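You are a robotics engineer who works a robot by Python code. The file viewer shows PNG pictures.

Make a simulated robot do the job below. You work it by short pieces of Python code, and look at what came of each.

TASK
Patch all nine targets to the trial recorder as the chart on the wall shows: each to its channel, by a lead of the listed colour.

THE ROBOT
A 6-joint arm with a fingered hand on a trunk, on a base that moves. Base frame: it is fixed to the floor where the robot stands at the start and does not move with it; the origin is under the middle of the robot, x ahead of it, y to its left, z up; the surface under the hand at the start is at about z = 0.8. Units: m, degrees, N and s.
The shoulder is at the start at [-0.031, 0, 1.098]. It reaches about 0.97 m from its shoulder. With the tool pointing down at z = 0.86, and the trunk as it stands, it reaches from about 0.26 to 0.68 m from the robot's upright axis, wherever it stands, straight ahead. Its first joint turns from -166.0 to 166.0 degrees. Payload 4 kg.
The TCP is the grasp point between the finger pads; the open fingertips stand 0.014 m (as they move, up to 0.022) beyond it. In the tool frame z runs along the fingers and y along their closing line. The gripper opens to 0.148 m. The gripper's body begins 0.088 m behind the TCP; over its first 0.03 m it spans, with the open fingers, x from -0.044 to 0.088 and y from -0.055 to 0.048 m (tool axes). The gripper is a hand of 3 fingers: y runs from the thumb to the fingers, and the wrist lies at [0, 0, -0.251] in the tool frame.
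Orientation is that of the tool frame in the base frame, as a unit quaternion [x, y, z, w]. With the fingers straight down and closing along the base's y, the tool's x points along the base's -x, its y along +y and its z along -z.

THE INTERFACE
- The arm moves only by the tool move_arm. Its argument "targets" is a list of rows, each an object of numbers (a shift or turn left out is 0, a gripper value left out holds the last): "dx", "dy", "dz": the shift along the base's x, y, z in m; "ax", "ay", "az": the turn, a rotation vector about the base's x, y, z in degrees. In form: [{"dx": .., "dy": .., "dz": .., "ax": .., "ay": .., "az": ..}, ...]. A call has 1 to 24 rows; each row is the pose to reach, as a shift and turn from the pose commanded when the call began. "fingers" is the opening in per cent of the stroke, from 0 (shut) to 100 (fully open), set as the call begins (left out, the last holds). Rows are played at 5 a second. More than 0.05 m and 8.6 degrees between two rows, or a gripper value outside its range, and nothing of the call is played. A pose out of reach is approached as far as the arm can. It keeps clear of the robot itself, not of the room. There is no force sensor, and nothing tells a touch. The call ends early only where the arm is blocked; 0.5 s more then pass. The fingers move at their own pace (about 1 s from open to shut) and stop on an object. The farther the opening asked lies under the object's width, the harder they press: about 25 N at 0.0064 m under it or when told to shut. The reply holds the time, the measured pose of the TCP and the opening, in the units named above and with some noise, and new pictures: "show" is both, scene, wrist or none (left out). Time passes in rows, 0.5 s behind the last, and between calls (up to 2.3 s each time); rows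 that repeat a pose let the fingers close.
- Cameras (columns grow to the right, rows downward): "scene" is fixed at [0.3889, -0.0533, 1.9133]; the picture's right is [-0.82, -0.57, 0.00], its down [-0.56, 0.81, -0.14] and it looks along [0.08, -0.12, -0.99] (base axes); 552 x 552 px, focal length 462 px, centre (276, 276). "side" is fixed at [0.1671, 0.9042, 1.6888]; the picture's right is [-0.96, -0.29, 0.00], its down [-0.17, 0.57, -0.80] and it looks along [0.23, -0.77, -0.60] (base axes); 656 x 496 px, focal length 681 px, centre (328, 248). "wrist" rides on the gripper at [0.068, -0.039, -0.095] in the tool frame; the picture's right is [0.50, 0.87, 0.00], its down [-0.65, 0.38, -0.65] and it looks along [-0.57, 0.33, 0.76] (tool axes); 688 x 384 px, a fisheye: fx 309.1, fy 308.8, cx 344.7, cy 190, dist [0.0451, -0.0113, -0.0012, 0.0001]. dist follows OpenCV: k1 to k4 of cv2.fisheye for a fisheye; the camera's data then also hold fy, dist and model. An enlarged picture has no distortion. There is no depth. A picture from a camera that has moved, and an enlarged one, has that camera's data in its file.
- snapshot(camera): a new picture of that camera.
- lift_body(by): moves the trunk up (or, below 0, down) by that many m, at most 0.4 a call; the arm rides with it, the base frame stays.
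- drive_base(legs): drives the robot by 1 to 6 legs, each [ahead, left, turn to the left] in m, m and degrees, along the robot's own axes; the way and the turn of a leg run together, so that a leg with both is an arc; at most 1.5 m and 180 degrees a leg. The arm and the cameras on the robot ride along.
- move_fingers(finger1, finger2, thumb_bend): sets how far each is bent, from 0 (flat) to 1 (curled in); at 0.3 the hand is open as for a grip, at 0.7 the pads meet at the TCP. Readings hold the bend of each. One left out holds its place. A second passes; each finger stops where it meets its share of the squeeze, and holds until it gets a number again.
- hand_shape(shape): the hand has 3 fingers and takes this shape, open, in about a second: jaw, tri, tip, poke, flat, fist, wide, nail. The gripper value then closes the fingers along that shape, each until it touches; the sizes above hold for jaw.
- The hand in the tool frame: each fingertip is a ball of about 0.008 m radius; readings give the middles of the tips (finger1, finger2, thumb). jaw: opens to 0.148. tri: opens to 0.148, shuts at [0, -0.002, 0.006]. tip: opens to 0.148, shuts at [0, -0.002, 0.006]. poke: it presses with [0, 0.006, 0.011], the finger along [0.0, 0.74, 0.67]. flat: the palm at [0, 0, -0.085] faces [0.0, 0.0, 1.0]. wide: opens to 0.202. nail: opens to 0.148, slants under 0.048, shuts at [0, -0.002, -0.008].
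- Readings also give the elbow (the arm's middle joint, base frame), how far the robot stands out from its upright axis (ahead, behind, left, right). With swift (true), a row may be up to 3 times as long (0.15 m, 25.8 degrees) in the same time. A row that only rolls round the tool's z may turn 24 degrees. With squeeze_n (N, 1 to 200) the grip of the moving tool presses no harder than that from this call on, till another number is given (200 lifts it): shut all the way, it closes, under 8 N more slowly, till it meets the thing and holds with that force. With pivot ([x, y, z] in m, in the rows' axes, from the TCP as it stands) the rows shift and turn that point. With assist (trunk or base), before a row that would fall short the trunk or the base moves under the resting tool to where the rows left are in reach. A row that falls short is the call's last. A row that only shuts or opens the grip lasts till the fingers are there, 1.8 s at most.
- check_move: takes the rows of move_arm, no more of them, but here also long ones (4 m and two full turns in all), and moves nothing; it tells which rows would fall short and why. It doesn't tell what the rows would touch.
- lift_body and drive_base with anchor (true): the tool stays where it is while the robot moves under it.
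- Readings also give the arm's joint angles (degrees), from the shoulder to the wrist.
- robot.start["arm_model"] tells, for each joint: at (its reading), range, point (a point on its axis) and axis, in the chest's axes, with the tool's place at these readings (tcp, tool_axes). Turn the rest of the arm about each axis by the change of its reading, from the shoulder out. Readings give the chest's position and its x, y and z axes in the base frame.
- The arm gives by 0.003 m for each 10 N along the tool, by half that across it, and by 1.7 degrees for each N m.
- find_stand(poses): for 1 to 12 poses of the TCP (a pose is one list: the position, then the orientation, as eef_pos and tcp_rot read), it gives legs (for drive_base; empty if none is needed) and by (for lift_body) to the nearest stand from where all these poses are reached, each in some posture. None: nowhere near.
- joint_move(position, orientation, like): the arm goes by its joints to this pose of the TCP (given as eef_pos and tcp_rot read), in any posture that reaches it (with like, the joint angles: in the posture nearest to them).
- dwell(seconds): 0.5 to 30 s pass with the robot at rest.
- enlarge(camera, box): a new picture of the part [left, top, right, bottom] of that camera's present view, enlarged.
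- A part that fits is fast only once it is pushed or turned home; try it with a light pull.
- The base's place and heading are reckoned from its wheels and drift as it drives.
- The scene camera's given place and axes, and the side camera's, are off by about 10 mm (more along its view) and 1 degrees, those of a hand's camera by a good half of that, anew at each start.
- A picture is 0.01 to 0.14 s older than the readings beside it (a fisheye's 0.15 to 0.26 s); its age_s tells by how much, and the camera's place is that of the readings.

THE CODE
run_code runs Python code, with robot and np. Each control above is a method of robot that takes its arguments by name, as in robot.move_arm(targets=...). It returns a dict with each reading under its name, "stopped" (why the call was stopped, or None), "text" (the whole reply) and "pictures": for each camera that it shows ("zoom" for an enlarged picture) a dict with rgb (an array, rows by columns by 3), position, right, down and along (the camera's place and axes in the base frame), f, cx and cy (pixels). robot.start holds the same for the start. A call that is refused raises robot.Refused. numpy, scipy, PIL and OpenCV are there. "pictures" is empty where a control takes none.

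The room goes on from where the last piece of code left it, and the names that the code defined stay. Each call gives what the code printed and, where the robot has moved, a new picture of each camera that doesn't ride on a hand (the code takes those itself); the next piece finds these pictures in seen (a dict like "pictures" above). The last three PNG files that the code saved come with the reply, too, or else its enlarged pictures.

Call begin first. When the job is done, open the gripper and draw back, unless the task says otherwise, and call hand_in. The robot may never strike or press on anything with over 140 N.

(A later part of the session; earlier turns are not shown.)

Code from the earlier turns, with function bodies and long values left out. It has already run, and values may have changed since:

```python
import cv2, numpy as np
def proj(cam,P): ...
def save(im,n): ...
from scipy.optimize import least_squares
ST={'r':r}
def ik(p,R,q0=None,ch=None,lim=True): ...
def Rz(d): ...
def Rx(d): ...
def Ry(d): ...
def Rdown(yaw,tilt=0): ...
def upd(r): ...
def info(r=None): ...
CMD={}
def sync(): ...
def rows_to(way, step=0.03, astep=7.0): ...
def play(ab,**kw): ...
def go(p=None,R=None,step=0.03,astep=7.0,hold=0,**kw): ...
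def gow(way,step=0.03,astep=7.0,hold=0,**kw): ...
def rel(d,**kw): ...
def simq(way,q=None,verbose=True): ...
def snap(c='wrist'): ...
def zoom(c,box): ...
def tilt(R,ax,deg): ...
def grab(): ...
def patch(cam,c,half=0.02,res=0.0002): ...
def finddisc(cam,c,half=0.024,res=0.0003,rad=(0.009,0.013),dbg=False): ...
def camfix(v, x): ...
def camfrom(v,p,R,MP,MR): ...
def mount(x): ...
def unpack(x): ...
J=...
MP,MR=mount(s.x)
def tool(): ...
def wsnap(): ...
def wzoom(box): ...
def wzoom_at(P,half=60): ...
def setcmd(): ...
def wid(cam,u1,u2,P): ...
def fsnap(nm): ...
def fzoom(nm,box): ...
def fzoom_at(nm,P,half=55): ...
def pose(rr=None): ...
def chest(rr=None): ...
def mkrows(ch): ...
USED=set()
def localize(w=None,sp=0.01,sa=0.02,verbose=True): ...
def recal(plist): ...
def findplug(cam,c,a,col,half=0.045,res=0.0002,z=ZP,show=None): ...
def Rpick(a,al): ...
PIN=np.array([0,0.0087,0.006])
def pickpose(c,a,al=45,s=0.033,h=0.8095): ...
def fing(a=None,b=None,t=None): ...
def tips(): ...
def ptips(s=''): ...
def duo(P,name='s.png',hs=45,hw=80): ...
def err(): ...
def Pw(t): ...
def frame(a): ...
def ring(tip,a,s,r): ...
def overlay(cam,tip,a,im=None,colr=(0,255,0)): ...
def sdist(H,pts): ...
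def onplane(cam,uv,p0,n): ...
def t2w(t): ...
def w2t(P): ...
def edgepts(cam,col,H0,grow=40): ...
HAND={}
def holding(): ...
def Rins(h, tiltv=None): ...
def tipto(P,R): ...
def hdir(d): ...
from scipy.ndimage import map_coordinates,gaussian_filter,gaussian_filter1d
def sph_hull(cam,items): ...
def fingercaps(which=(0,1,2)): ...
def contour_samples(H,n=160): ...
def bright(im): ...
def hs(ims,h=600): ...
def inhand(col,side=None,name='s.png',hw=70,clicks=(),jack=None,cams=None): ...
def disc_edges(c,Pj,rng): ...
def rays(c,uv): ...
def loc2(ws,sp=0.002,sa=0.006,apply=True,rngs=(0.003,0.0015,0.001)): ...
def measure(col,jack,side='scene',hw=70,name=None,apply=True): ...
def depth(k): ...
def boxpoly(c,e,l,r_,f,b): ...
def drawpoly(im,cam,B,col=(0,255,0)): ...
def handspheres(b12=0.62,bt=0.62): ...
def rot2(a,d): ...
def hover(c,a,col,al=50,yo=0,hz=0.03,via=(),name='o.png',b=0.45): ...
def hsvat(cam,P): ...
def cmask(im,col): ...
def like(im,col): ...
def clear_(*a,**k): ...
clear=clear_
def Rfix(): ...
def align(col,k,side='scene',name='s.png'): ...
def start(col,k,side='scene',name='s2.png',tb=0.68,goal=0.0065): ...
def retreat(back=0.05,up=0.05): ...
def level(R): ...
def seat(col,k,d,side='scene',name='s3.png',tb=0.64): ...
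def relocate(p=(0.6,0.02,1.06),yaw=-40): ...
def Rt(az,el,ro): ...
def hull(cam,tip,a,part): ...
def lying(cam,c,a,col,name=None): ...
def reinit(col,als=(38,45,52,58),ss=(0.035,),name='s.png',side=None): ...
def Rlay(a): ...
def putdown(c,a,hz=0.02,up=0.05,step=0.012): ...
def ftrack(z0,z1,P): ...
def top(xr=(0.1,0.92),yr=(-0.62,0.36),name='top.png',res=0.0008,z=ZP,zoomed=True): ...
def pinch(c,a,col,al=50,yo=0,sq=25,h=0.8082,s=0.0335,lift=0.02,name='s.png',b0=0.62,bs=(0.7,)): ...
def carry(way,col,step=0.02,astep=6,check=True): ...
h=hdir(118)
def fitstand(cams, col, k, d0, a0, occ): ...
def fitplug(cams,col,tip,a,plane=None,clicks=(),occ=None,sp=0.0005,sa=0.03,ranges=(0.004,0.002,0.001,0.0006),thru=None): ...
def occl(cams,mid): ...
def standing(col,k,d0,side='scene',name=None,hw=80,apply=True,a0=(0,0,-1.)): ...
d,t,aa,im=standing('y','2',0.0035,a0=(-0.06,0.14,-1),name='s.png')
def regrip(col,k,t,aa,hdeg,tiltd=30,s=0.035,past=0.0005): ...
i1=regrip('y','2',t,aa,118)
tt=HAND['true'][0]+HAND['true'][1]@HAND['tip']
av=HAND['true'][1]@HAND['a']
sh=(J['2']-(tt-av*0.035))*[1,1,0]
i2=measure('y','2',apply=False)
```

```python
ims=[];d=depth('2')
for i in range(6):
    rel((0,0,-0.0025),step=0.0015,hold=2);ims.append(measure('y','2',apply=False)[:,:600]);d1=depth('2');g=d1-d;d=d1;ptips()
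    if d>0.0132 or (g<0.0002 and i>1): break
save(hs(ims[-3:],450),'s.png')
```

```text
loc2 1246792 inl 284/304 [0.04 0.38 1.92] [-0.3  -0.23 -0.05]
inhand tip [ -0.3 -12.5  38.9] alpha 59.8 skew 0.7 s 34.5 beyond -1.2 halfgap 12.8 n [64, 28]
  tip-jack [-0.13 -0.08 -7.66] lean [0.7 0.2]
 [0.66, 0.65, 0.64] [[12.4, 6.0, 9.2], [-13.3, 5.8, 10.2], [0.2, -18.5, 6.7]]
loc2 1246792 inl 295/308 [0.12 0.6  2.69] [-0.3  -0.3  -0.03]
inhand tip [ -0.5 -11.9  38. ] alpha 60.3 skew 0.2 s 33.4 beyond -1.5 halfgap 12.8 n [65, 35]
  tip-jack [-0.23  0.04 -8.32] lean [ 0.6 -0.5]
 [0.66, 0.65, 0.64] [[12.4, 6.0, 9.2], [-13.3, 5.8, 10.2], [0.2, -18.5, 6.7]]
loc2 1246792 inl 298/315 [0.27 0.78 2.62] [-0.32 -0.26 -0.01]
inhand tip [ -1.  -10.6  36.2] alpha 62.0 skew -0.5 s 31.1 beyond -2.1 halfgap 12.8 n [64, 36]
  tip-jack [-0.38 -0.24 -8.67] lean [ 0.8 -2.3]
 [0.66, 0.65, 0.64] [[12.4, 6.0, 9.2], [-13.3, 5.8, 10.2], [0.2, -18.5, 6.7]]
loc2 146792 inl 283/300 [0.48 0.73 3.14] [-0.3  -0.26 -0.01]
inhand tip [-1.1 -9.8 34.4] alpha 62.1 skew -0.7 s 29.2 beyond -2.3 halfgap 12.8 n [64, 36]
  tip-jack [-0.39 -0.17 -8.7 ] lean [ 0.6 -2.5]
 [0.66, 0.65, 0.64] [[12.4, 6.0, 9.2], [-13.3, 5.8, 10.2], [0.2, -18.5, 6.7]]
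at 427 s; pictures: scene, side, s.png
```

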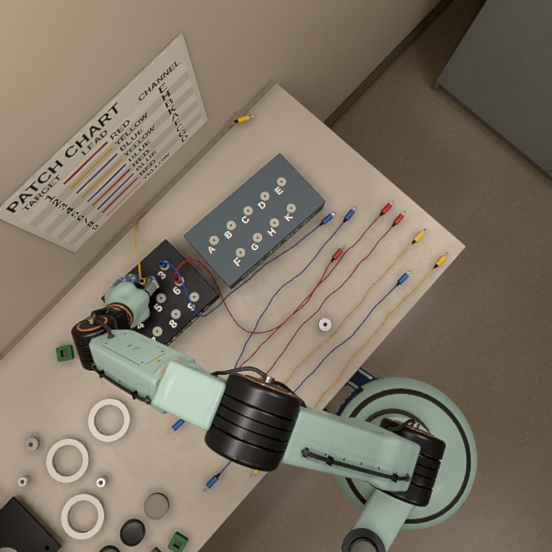

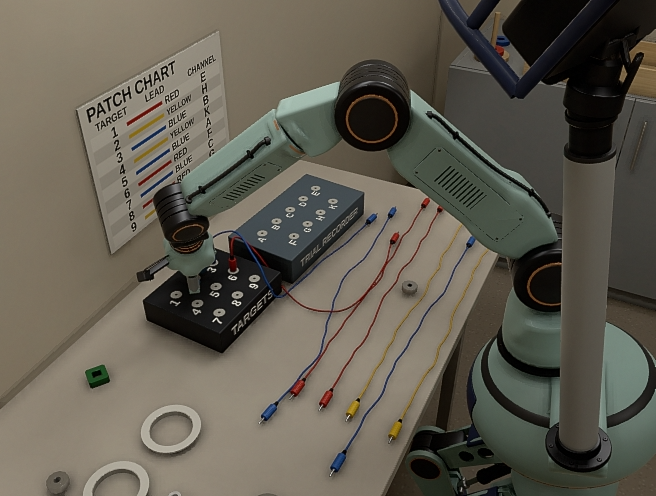

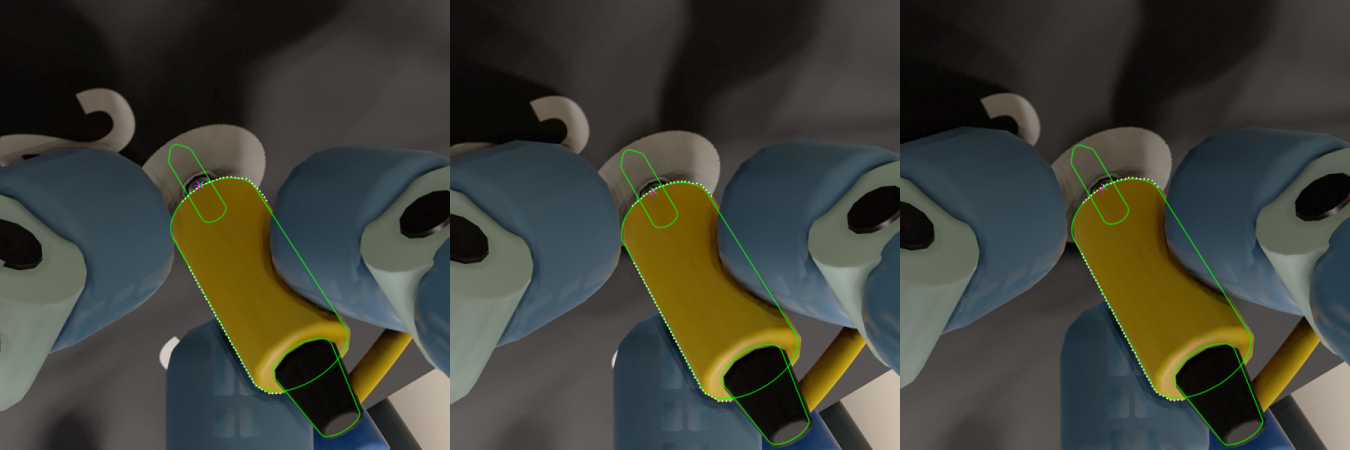

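```python
d=seat('y','2',0.0087)
if '2' in USED:
    retreat(0.06,0.06)
    za=fzoom_at('scene',(0.73,-0.42,0.807),60);zb=fzoom('side',[190,150,320,248]);save(hs([za['rgb'],zb['rgb']],550),'s.png')
```

```text
loc2 12467926 inl 345/357 [0.5  0.63 0.27] [-0.18 -0.09 -0.06]
standing 2 depth 8.62 tip off [-0.04 -0.08] lean [ 0.2 -1.6] [76, 78]
neck [0.69, 0.69, 0.64] [[8.6, 4.8, 5.0], [-9.0, 3.8, 5.1], [0.2, -18.5, 6.7]]
loc2 124679C26 inl 344/355 [ 0.79 -0.08  4.9 ] [-0.08 -0.37 -0.04]
standing 2 depth 11.49 tip off [ 0.36 -0.61] lean [ 2. -3.] [60, 15]
loc2 124679C26 inl 337/342 [ 0.66 -0.37  4.9 ] [-0.09 -0.33 -0.  ]
standing 2 depth 14.10 tip off [ 0.41 -0.75] lean [ 2.3 -3.2] [59, 11]
pushed [0.68, 0.68, 0.64] [[8.7, 4.6, 6.5], [-11.1, 4.1, 5.6], [0.2, -18.5, 6.7]]
loc2 1234679236 inl 398/414 [ 0.33  0.08 -0.18] [ 0.01 -0.1   0.04]
standing 2 depth 13.63 tip off [-0.06 -0.06] lean [-0.6 -1.4] [112, 76]
at 442 s; pictures: scene, side, s3.png, s.png
```

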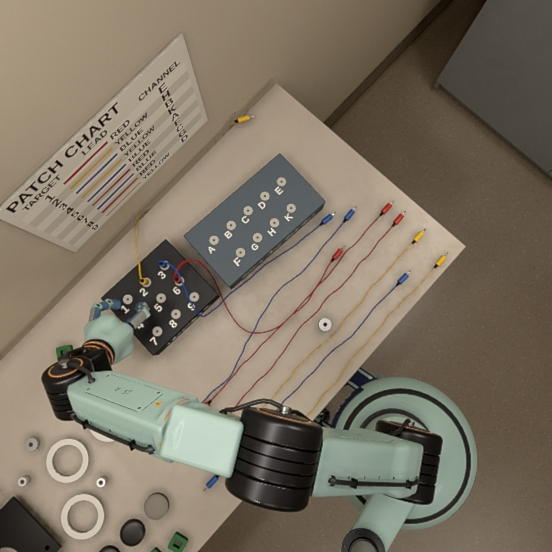

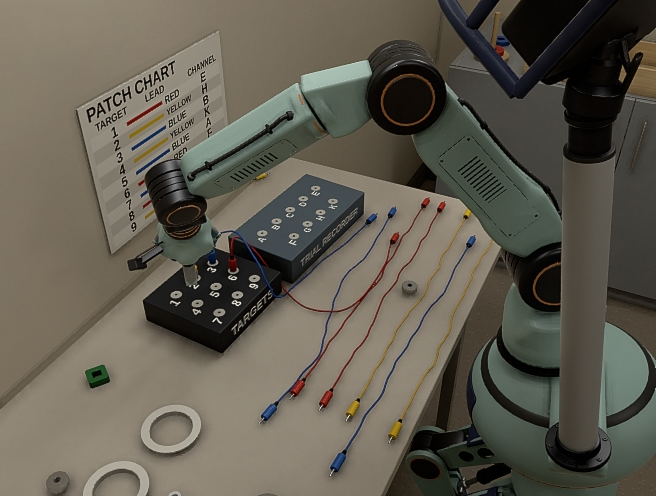

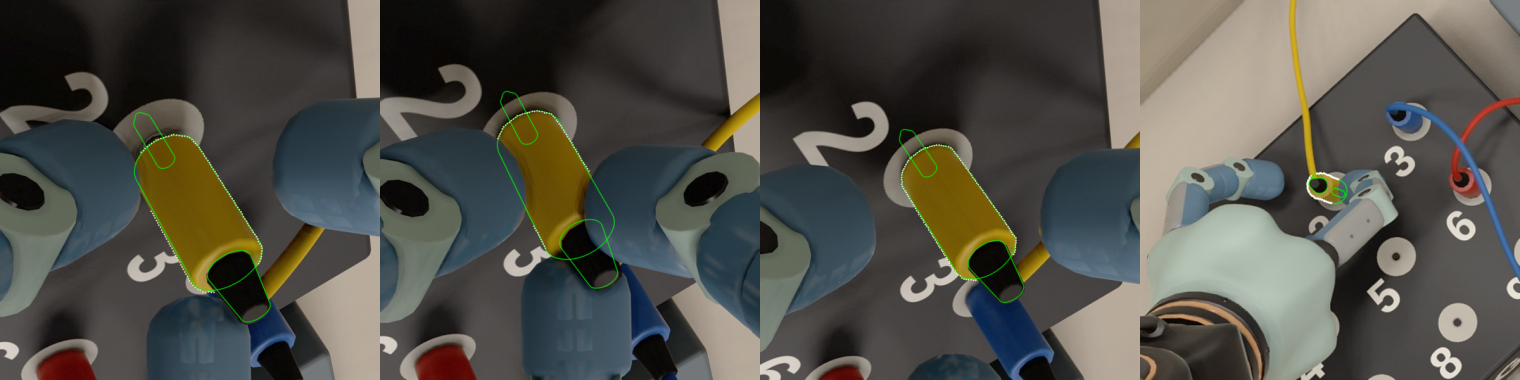

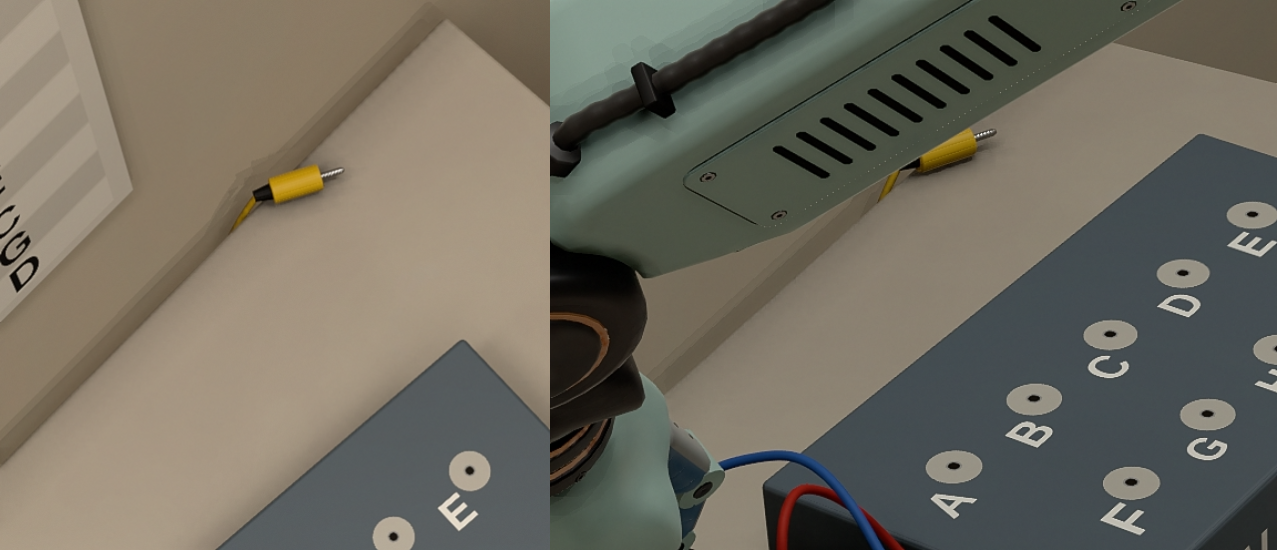

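```python
c,a=findplug(za,(0.752,-0.46),hdir(-133),'y')
fing(0.42,0.42,0.5)
Rv=Rpick(hdir(5),45)
way=[(np.array([0.62,0.05,1.1]),Rpick(hdir(110),-10)),(np.array([0.58,-0.25,1.12]),Rpick(hdir(20),20)),(np.array([0.66,-0.46,0.97]),Rv),(np.array([0.70,-0.46,0.885]),Rv)]
wv,qs=simq(way);print([clear(*w,0.42,0.5,n=1) for w in way])
if wv<1:
    gow(way,hold=4);V1=wsnap();z1=wzoom_at(c,100);loc2([V1],apply=False)
    f=lying(z1,c,a,'y','o.png');save(V1['rgb'],'w.png')
```

```text
plug [ 0.7504 -0.47    0.807 ] dir -128.9 area 444
simq worst 0.0 end [47. 50. 63. 64. 46. 89.] min [-18.   8.  63. -32.  46.  83.] max [ 51.  50.  85.  64.  80. 117.]
[[(156.9, 'f1mid', 'wall')], [(156.3, 'cam', 'wall')], [(61.9, 'thtip', 'wall')], [(22.5, 'thtip', 'wall')]]
loc2 3 inl 16/16 [-0.68  0.03  0.11] [0.02 0.02 0.14]
plug [ 0.7515 -0.4684  0.807 ] dir -128.3 area 439
  fit [ 0.7517 -0.4685  0.8048] dir -128.4 pitch -3.4 [150]
at 451 s; pictures: scene, side, o.png, w.png
```

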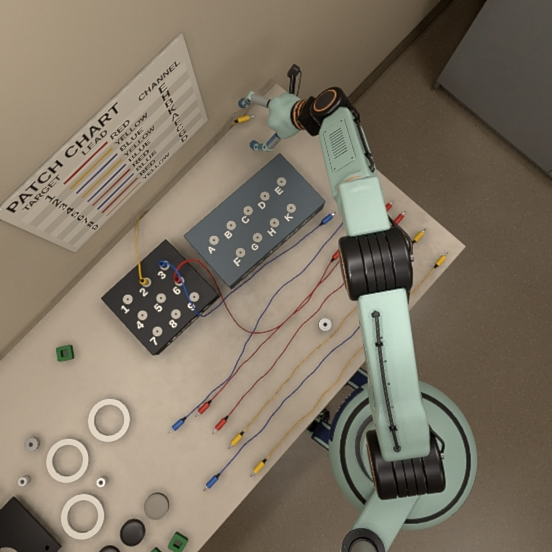

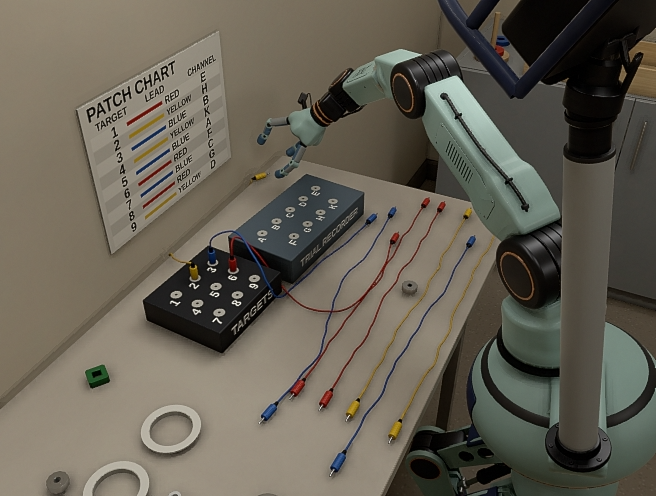

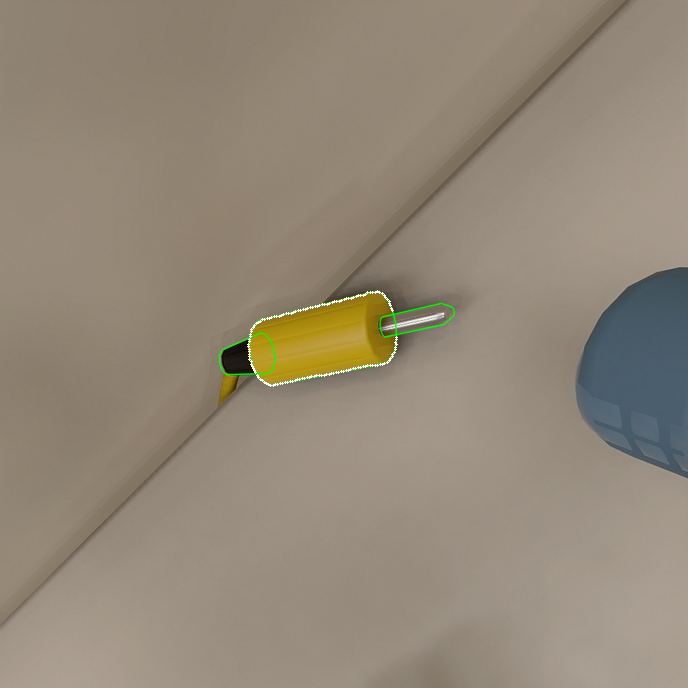

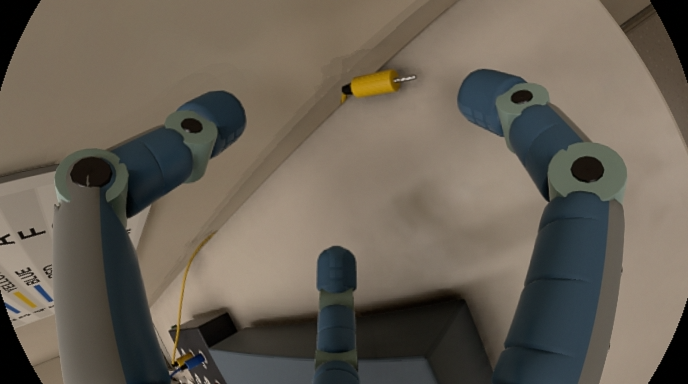

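```python
c,a=f[0],rot2(f[1],0)
WP=np.array([0.860,0.025,0])
R=Rpick(hdir(6),52);V=np.array([0,0.006,0.006])
P=c+a*0.003;P[2]=0.8197;p=P-R@V
print(clear(p,R,0.68,0.69,n=4));wv,_=simq([(p+[0,0,0.03],R),(p,R),(p+a*0.06,R)])
fing(0.678,0.678,0.69);ptips()
go(p+[-0.005,0,0.03],R,step=0.012,astep=3);go(p+[0,0,0.003],R,step=0.006,hold=3);i1=wzoom_at(c,90)['rgb']
go(p+[0,0,-0.0015],R,step=0.002,hold=2);print(err());ptips();i2=wzoom_at(c,90)['rgb']
rel(hdir(-140)*0.015,step=0.003,hold=2);print(err());ptips();i3=wzoom_at(c,90)['rgb']
save(hs([i1,i2,i3],480),'s.png')
```

```text
[(5.8, 'thtip', 'wall'), (8.5, 'tha', 'wall'), (12.3, 'f1tip', 'wall'), (12.6, 'thdist', 'wall')]
simq worst 0.0 end [51. 67. 43. 70. 51. 84.] min [46. 55. 43. 68. 46. 83.] max [51. 67. 57. 73. 51. 87.]
 [0.63, 0.62, 0.69] [[17.4, 10.0, 7.3], [-19.2, 11.1, 8.1], [0.8, -10.0, 6.1]]
(array([-0.9, -1.8,  4. ]), array([ 0.04, -0.44, -0.13]))
 [0.67, 0.67, 0.69] [[12.0, 6.3, 6.5], [-11.0, 7.0, 6.1], [-0.1, -8.6, 6.2]]
(array([-0.9, -3.1,  1.4]), array([ 0.14, -0.18, -0.16]))
 [0.67, 0.67, 0.69] [[11.2, 6.8, 6.1], [-10.1, 8.2, 6.1], [0.1, -10.3, 5.9]]
at 459 s; pictures: scene, side, s.png
```

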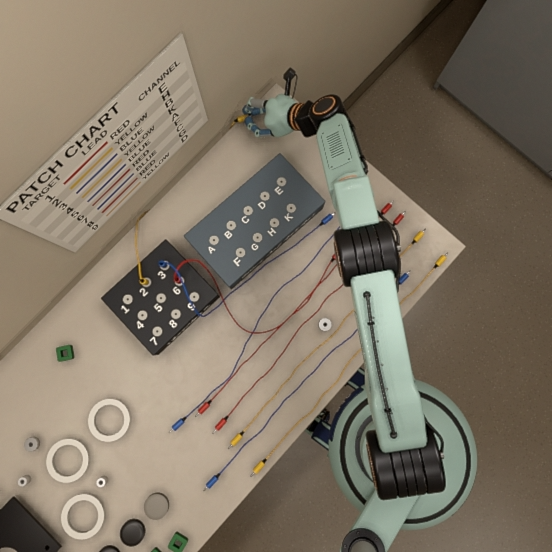

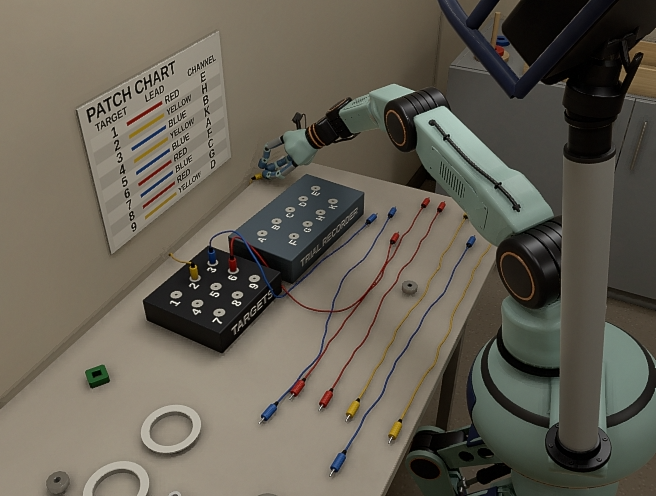

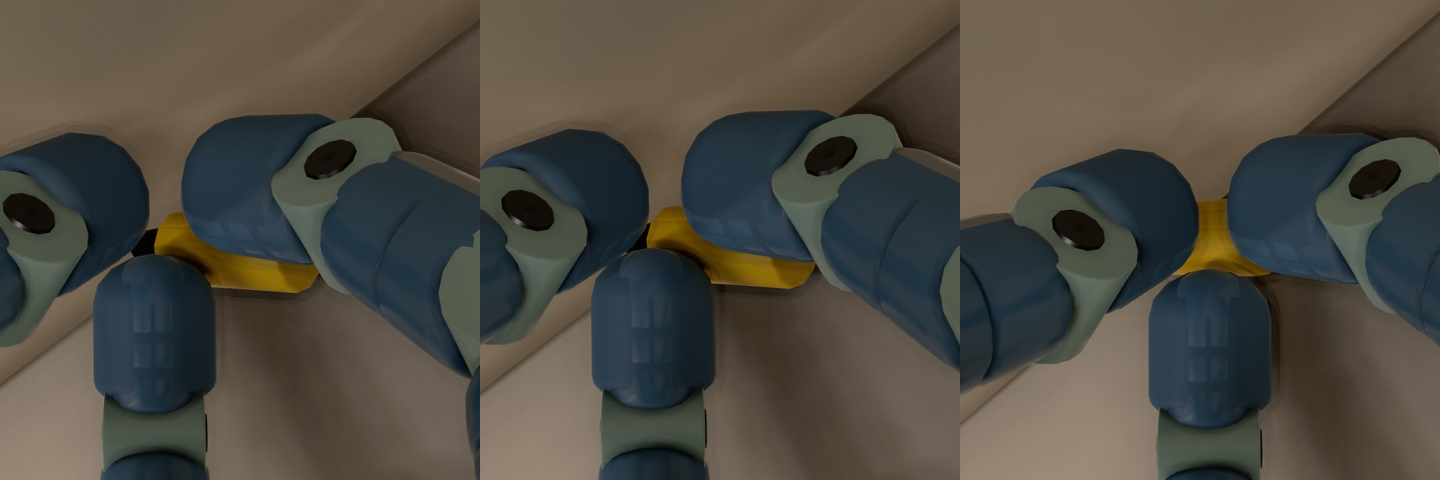

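```python
rel((0,0,0.004),step=0.002,hold=0);rel((-0.025,0,0.05),step=0.008,hold=0);fing(0.45,0.45,0.55);go(hold=3)
z1=wzoom_at(c,100);f=lying(z1,c,a,'y','o.png');save(wsnap()['rgb'],'w.png')
```

```text
plug [ 0.7519 -0.4701  0.807 ] dir -127.5 area 445
  fit [ 0.7521 -0.4701  0.8048] dir -127.6 pitch -1.1 [147]
at 463 s; pictures: scene, side, o.png, w.png
```

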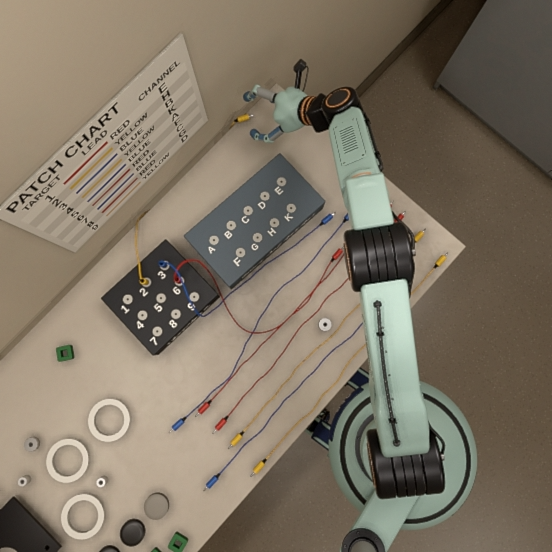

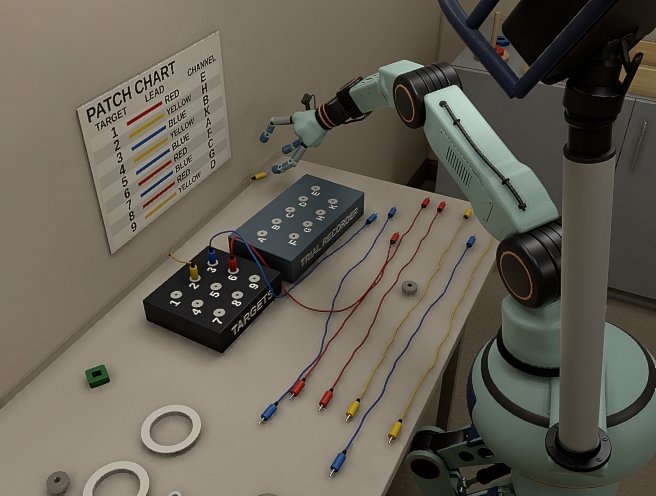

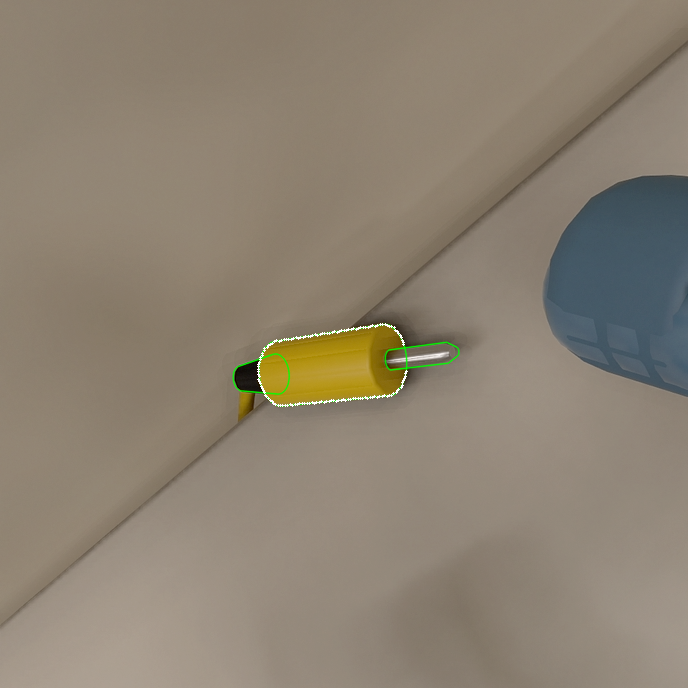

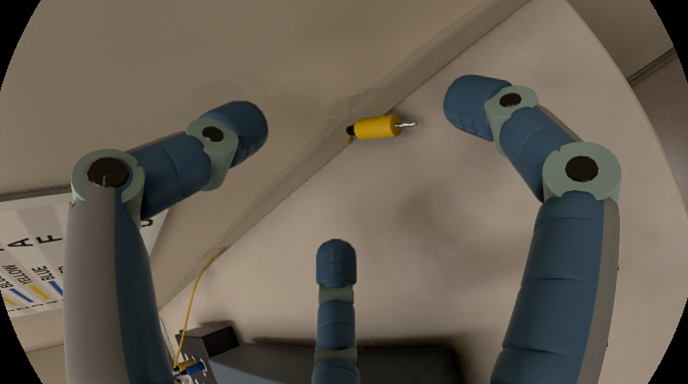

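```python
c,a=f[0],rot2(f[1],0)
for ad in [10,14,18,22]:
    R=Rpick(hdir(ad),52);P=c+a*0.001;P[2]=0.809;p=P-R@PIN;print(ad,clear(p,R,0.60,0.68,n=3),ik(p,R,[50,67,43,70,51,84]),ik(p+[0,0,0.02],R,[50,67,43,70,51,84])[1])
R=Rpick(hdir(15),52);P=c+a*0.001;P[2]=0.809;p=P-R@PIN
wv,_=simq([(p+[-0.005,0,0.03],R),(p,R)])
if wv<1:
    fing(0.595,0.595,0.68);go(p+[-0.004,0,0.035],R,step=0.012,astep=3,squeeze_n=15);ptips();go(p+[0,0,0.006],R,step=0.005,hold=3);ptips();print(err());i1=wzoom_at(c,90)['rgb']
    fing(0.62,0.62);go(p+[0,0,0.0025],R,hold=1);ptips();print(err());i2=wzoom_at(c,90)['rgb']
    fing(0.64,0.64);go(p+[0,0,0.0005],R,hold=1);ptips();print(err());i3=wzoom_at(c,90)['rgb']
    save(hs([i1,i2,i3],480),'s.png')
```

```text
10 [(1.8, 'thtip', 'wall'), (4.4, 'tha', 'wall'), (8.4, 'f1tip', 'wall')] (array([46.0785, 68.2553, 40.7398, 69.4361, 50.8258, 85.1952]), np.float64(5.716426364367945e-13)) 3.4050803854061634e-13
14 [(2.1, 'thtip', 'wall'), (4.6, 'tha', 'wall'), (6.8, 'f1tip', 'wall')] (array([46.6647, 72.4746, 31.9247, 66.0435, 56.2379, 87.8984]), np.float64(2.460959549277634e-13)) 5.843257075277141e-13
18 [(2.5, 'thtip', 'wall'), (4.9, 'tha', 'wall'), (5.2, 'f1tip', 'wall')] (array([47.1484, 81.9987, 12.0712, 60.9448, 64.2984, 95.7631]), np.float64(1.019168546262197)) 8.030566444426669e-13
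22 [(3.0, 'thtip', 'wall'), (3.7, 'f1tip', 'wall'), (5.2, 'tha', 'wall')] (array([47.4256, 82.0533, 12.0714, 61.4285, 66.2207, 92.933 ]), np.float64(10.217419728001389)) 9.150084957429923
simq worst 0.0 end [47. 74. 29. 65. 58. 89.] min [47. 61. 29. 65. 53. 84.] max [48. 74. 48. 70. 58. 89.]
 [0.59, 0.59, 0.68] [[24.6, 13.6, 5.4], [-25.3, 14.5, 5.7], [0.4, -11.8, 6.0]]
 [0.59, 0.59, 0.68] [[24.6, 13.6, 5.4], [-25.3, 14.5, 5.7], [0.4, -11.8, 6.0]]
(array([-2.1, -0.8,  1.1]), array([ 0.1 ,  0.09, -0.39]))
 [0.62, 0.62, 0.68] [[19.7, 12.5, 6.2], [-19.8, 11.5, 5.7], [0.4, -11.8, 6.0]]
(array([-1. , -0.4,  0.7]), array([ 0.1 ,  0.09, -0.39]))
 [0.64, 0.64, 0.68] [[17.2, 8.3, 5.8], [-17.0, 9.2, 6.1], [0.4, -11.8, 6.0]]
(array([-2.2, -1.2,  1. ]), array([ 0.24,  0.11, -0.32]))
at 470 s; pictures: scene, side, s.png
```

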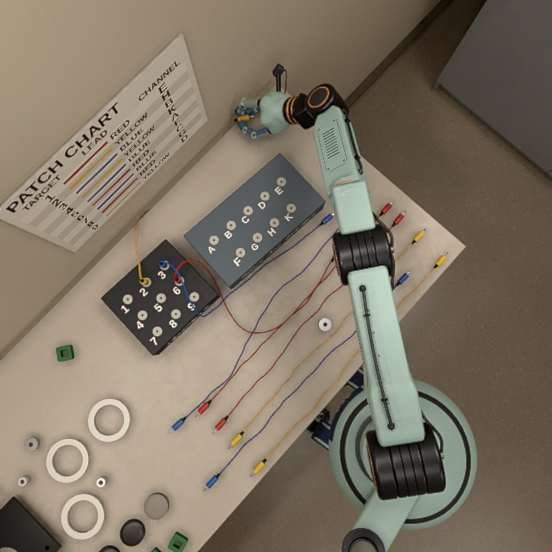

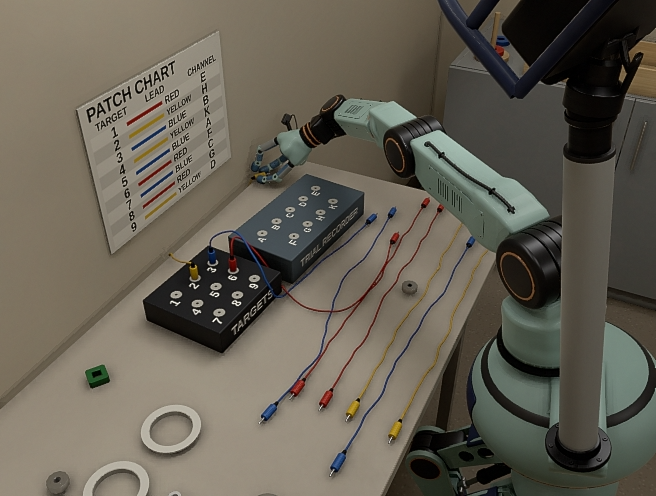

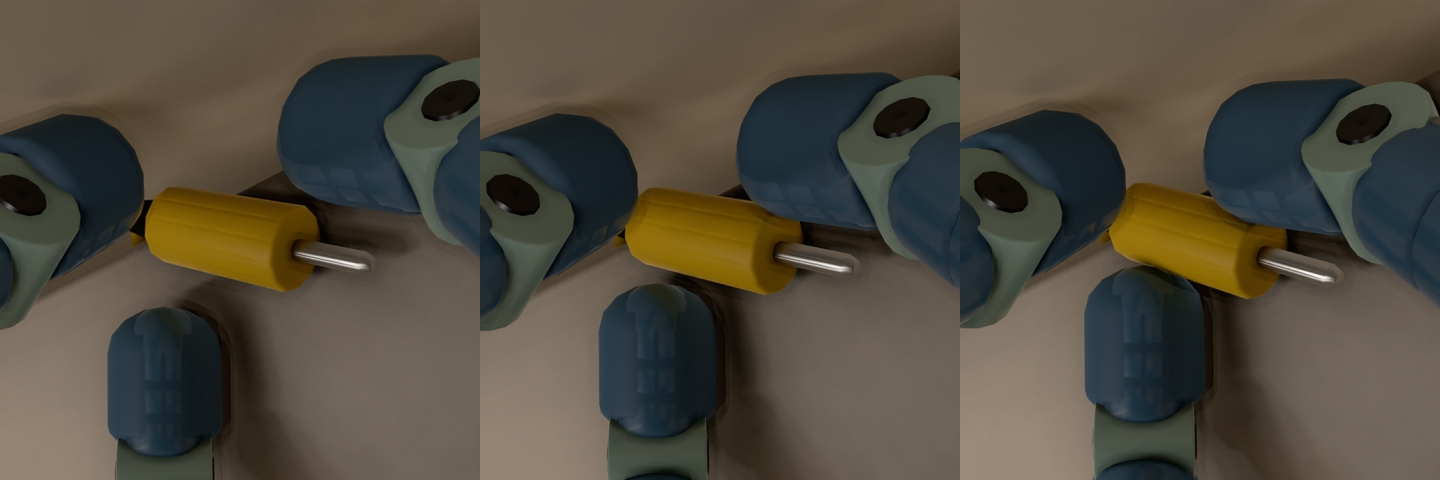

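```python
go(p+[0,0,-0.0005],R,hold=1);fing(0.69,0.69);ptips();i1=wzoom_at(c,90)['rgb']
rel((-0.004,0,0.006),step=0.003,hold=1);ptips();i2=wzoom_at(t2w(PIN),90)['rgb']
if holding():
    rel((-0.015,-0.004,0.006),step=0.005,hold=0);ptips()
    P=np.array([0.685,-0.505,0.82]);R2=Rpick(hdir(19),52);print(clear(P-R2@PIN,R2,0.65,0.68),ik(P-R2@PIN,R2))
    go(P-R2@PIN,R2,step=0.008,hold=2);ptips()
i3=wzoom_at(t2w(PIN),90)['rgb'];save(hs([i1,i2,i3],480),'s.png')
```

```text
[0.66, 0.65, 0.68] [[13.2, 5.5, 8.5], [-13.5, 6.2, 9.0], [0.4, -11.8, 6.0]]
 [0.66, 0.65, 0.68] [[13.2, 5.5, 8.5], [-13.5, 6.2, 9.0], [0.4, -11.8, 6.0]]
 [0.66, 0.65, 0.68] [[13.2, 5.5, 8.5], [-13.5, 6.2, 9.0], [0.4, -11.8, 6.0]]
[(43.4, 'f2mid', 'box1'), (49.2, 'f2c', 'box1'), (55.2, 'f2d', 'box1')] (array([52.9997, 71.7165, 33.5405, 65.8233, 65.4062, 81.2725]), np.float64(4.533489098369314e-13))
 [0.66, 0.65, 0.68] [[13.2, 5.5, 8.5], [-13.5, 6.2, 9.0], [0.4, -11.8, 6.0]]
at 476 s; pictures: scene, side, s.png
```

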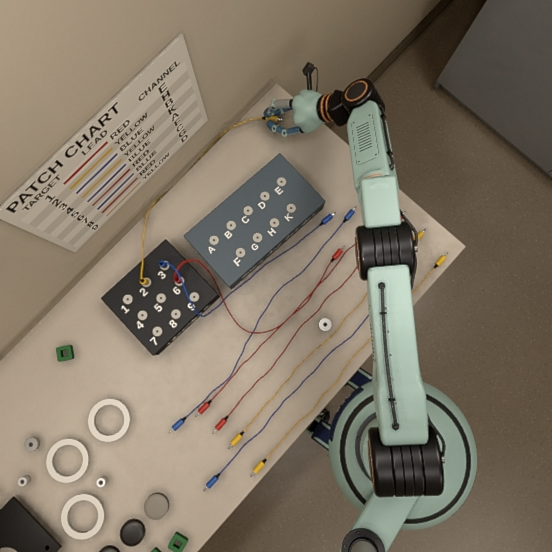

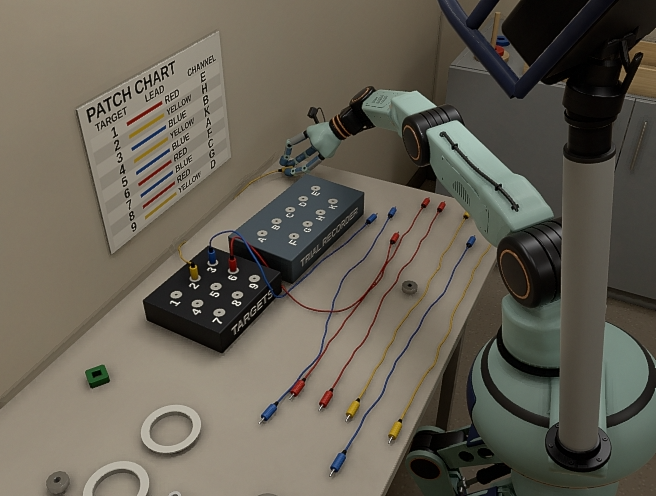

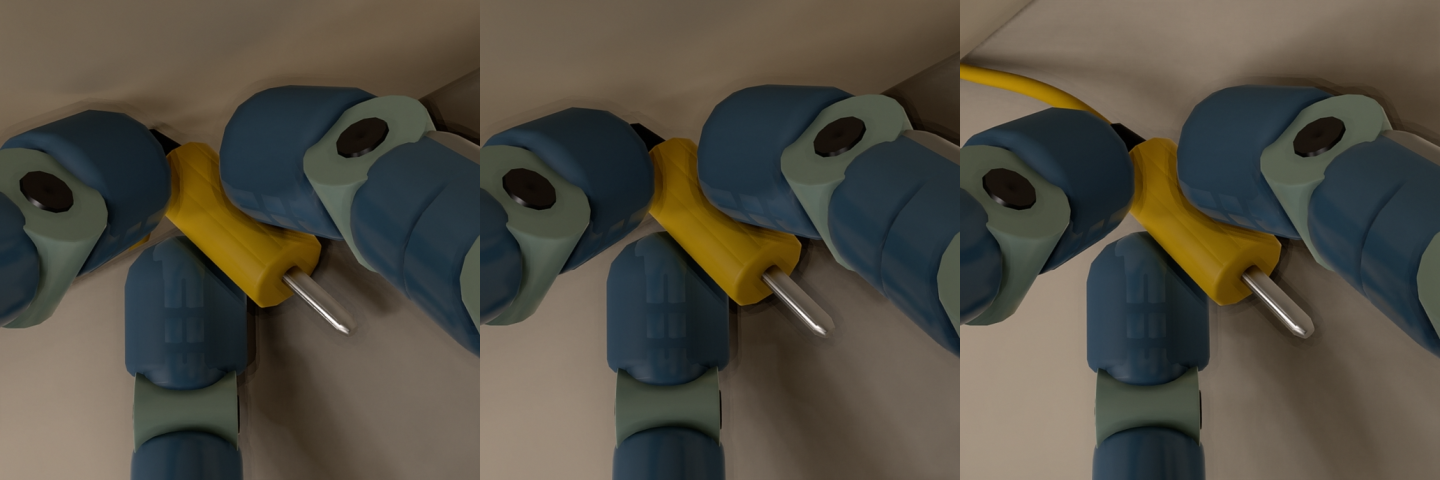

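```python
R2=CMD['R']
way=[(np.array([0.66,-0.50,0.92]),R2),(np.array([0.60,-0.49,1.0]),Rpick(hdir(30),52))]
simq(way);gow(way,step=0.012,astep=3,hold=3);ptips()
s1=fsnap('side')['rgb'];s2=fsnap('scene')['rgb']
R3=Rpick(hdir(22),52);P=np.array([0.655,-0.515,0.8095]);way=[(np.array([0.635,-0.52,0.90]),R3),(P-R3@PIN+[0,0,0.02],R3),(P-R3@PIN,R3)]
wv,_=simq(way);print([clear(*w,0.65,0.68,n=1) for w in way])
save(hs([s1,s2],496),'s.png')
if wv<1 and holding():
    gow(way,step=0.01,astep=3,hold=2);fing(0.62,0.62,0.6);rel((0,0,0.05),step=0.01,hold=0);fing(0.45,0.45,0.5);go(hold=2)
    f=lying(wzoom_at(P,110),P,hdir(-155),'y','o.png')
```

```text
simq worst 0.0 end [61. 54. 44. 62. 84. 78.] min [54. 54. 40. 62. 66. 78.] max [61. 67. 47. 66. 84. 80.]
 [0.66, 0.65, 0.68] [[11.8, 5.5, 8.0], [-13.5, 6.2, 9.0], [0.4, -11.8, 6.0]]
simq worst 0.0 end [55. 74. 32. 65. 70. 78.] min [55. 57. 32. 63. 70. 78.] max [60. 74. 43. 65. 80. 79.]
[[(74.2, 'f2a', 'box1')], [(55.5, 'f2mid', 'box1')], [(55.5, 'f2mid', 'box1')]]
plug [ 0.6594 -0.5129  0.807 ] dir -152.6 area 431
  fit [ 0.6585 -0.5131  0.8062] dir -151.9 pitch 1.1 [150]
at 490 s; pictures: scene, side, s.png, o.png
```

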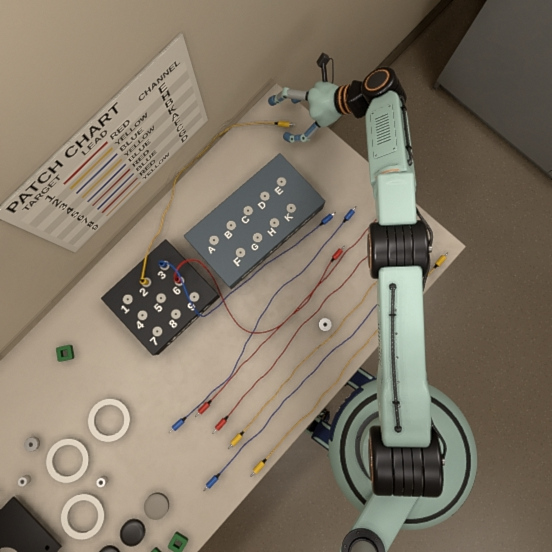

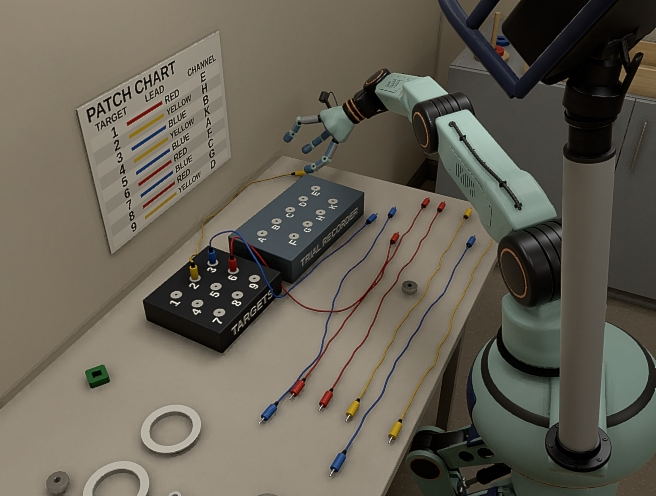

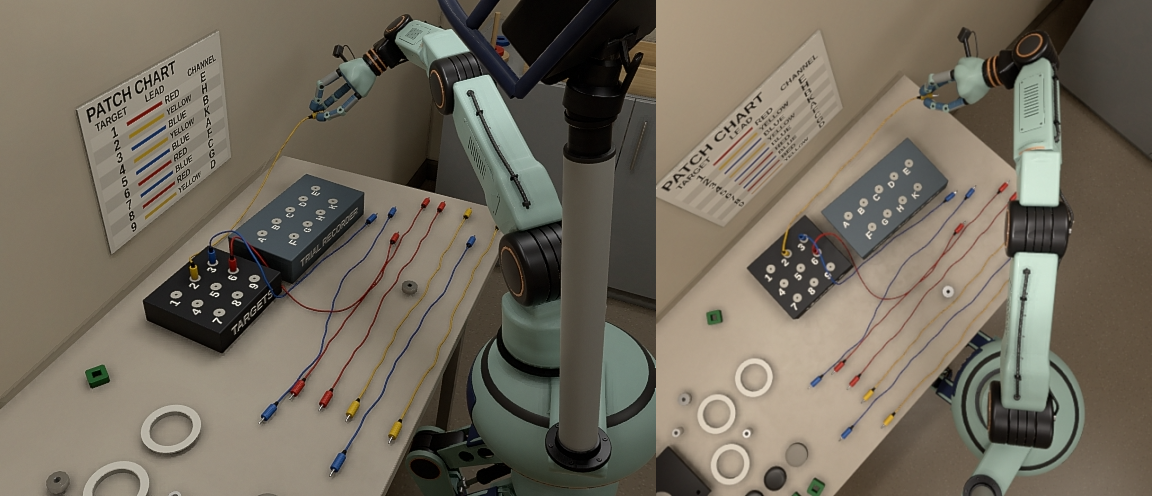

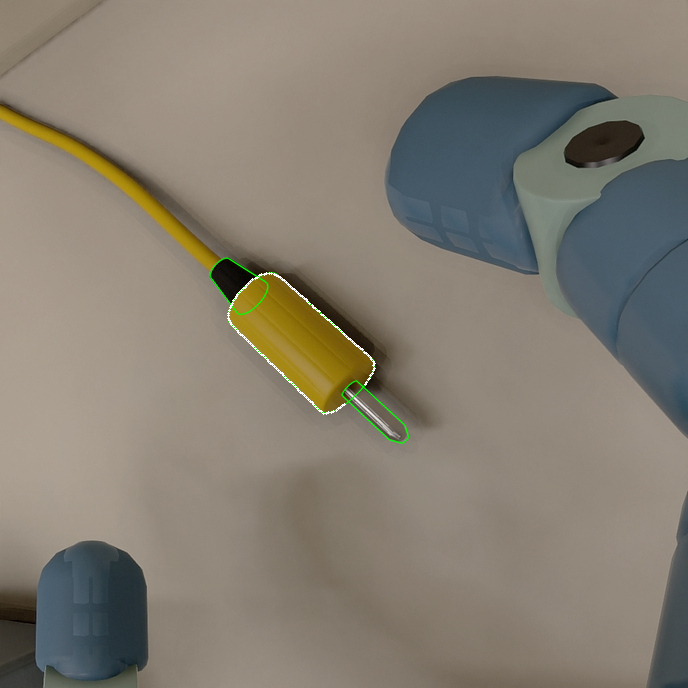

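```python
c,a=f[0],rot2(f[1],0);piv=c-a*0.014
R=Rpick(hdir(5),50);F1=np.array([0.0087,0.005,0.006])
def pusher(ang,gap=0):
    d=hdir(ang);n=hdir(ang-90);P=piv+d*0.030+n*(0.0135+gap);P[2]=0.8105;return P-R@F1
way=[(pusher(-152,0.008)+[0,0,0.04],R),(pusher(-152,0.008),R)]+[(pusher(x),R) for x in (-150,-135,-120,-105,-92)]
wv,_=simq(way);print([clear(*w,0.69,0.6,n=1) for w in way])
if wv<1:
    fing(0.69,0.69,0.6);fing(0.69,0.69);gow(way[:1],step=0.015);gow(way[1:],step=0.005,hold=1);rel((-0.006,0,0.003),hold=0);rel((0,0,0.07),step=0.015,hold=0);fing(0.45,0.45,0.5);go(hold=2)
    f=lying(wzoom_at(c,110),c,hdir(-110),'y','o.png')
```

```text
simq worst 0.0 end [54. 62. 56. 73. 51. 75.] min [54. 51. 56. 70. 49. 65.] max [55. 62. 72. 80. 59. 75.]
[[(26.3, 'f2mid', 'box1')], [(26.2, 'f2mid', 'box1')], [(33.2, 'f2mid', 'box1')], [(40.8, 'f2mid', 'box1')], [(47.0, 'f2mid', 'box1')], [(51.9, 'f2mid', 'box1')], [(55.2, 'f2mid', 'box1')]]
plug [ 0.6771 -0.5352  0.807 ] dir -134.0 area 404
  fit [ 0.6768 -0.5355  0.8044] dir -135.0 pitch -1.5 [134]
at 502 s; pictures: scene, side, o.png
```

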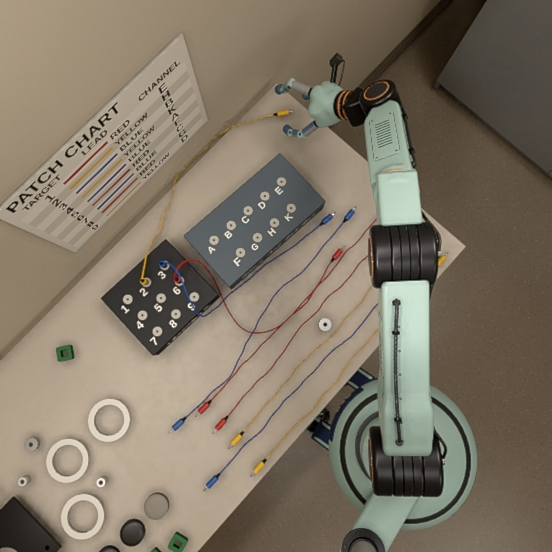

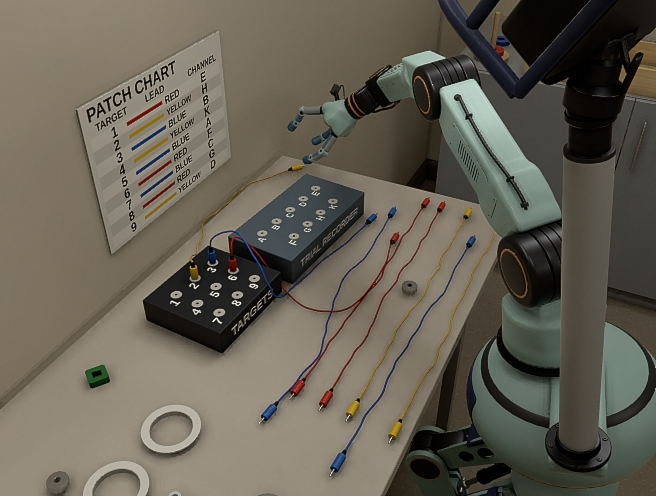

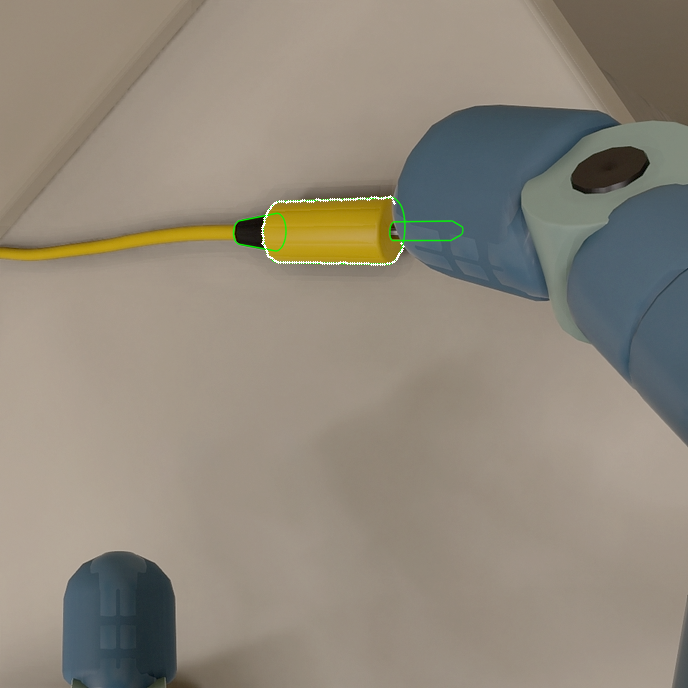

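```python
way=[(np.array([0.6,-0.45,1.05]),Rpick(hdir(10),30)),(np.array([0.5,-0.1,1.15]),Rpick(hdir(60),0)),(np.array([0.42,0.3,1.1]),Rpick(hdir(120),0))]
simq(way);gow(way,hold=2);info()
cam=top((0.12,0.66),(-0.55,0.05),res=0.0005)
save(fzoom('side',[170,170,430,366])['rgb'],'s.png')
```

```text
simq worst 0.0 end [-47.   4.  92.  -8.  77. 108.] min [-47.  -8.  60.  -8.  55.  86.] max [ 55.  49. 100.  63.  84. 110.]
{'clock': 510.0, 'eef_pos': [0.4182, 0.2972, 1.1004], 'tcp_rot': [0.967, 0.256, -0.002, -0.001], 'joint angles': [-46.7, 3.7, 0.0, 92.6, -7.8, 76.6, 108.4], 'chest position': [0.0454, -0.0007, 1.0416], 'robot x, y, heading': [0.1126, -0.001, -0.0], 'stands out': [0.386, 0.311, 0.393, 0.26], 'trunk travel left (down, up)': [-0.188, 0.129]}
at 510 s; pictures: scene, side, top.png, s.png
```

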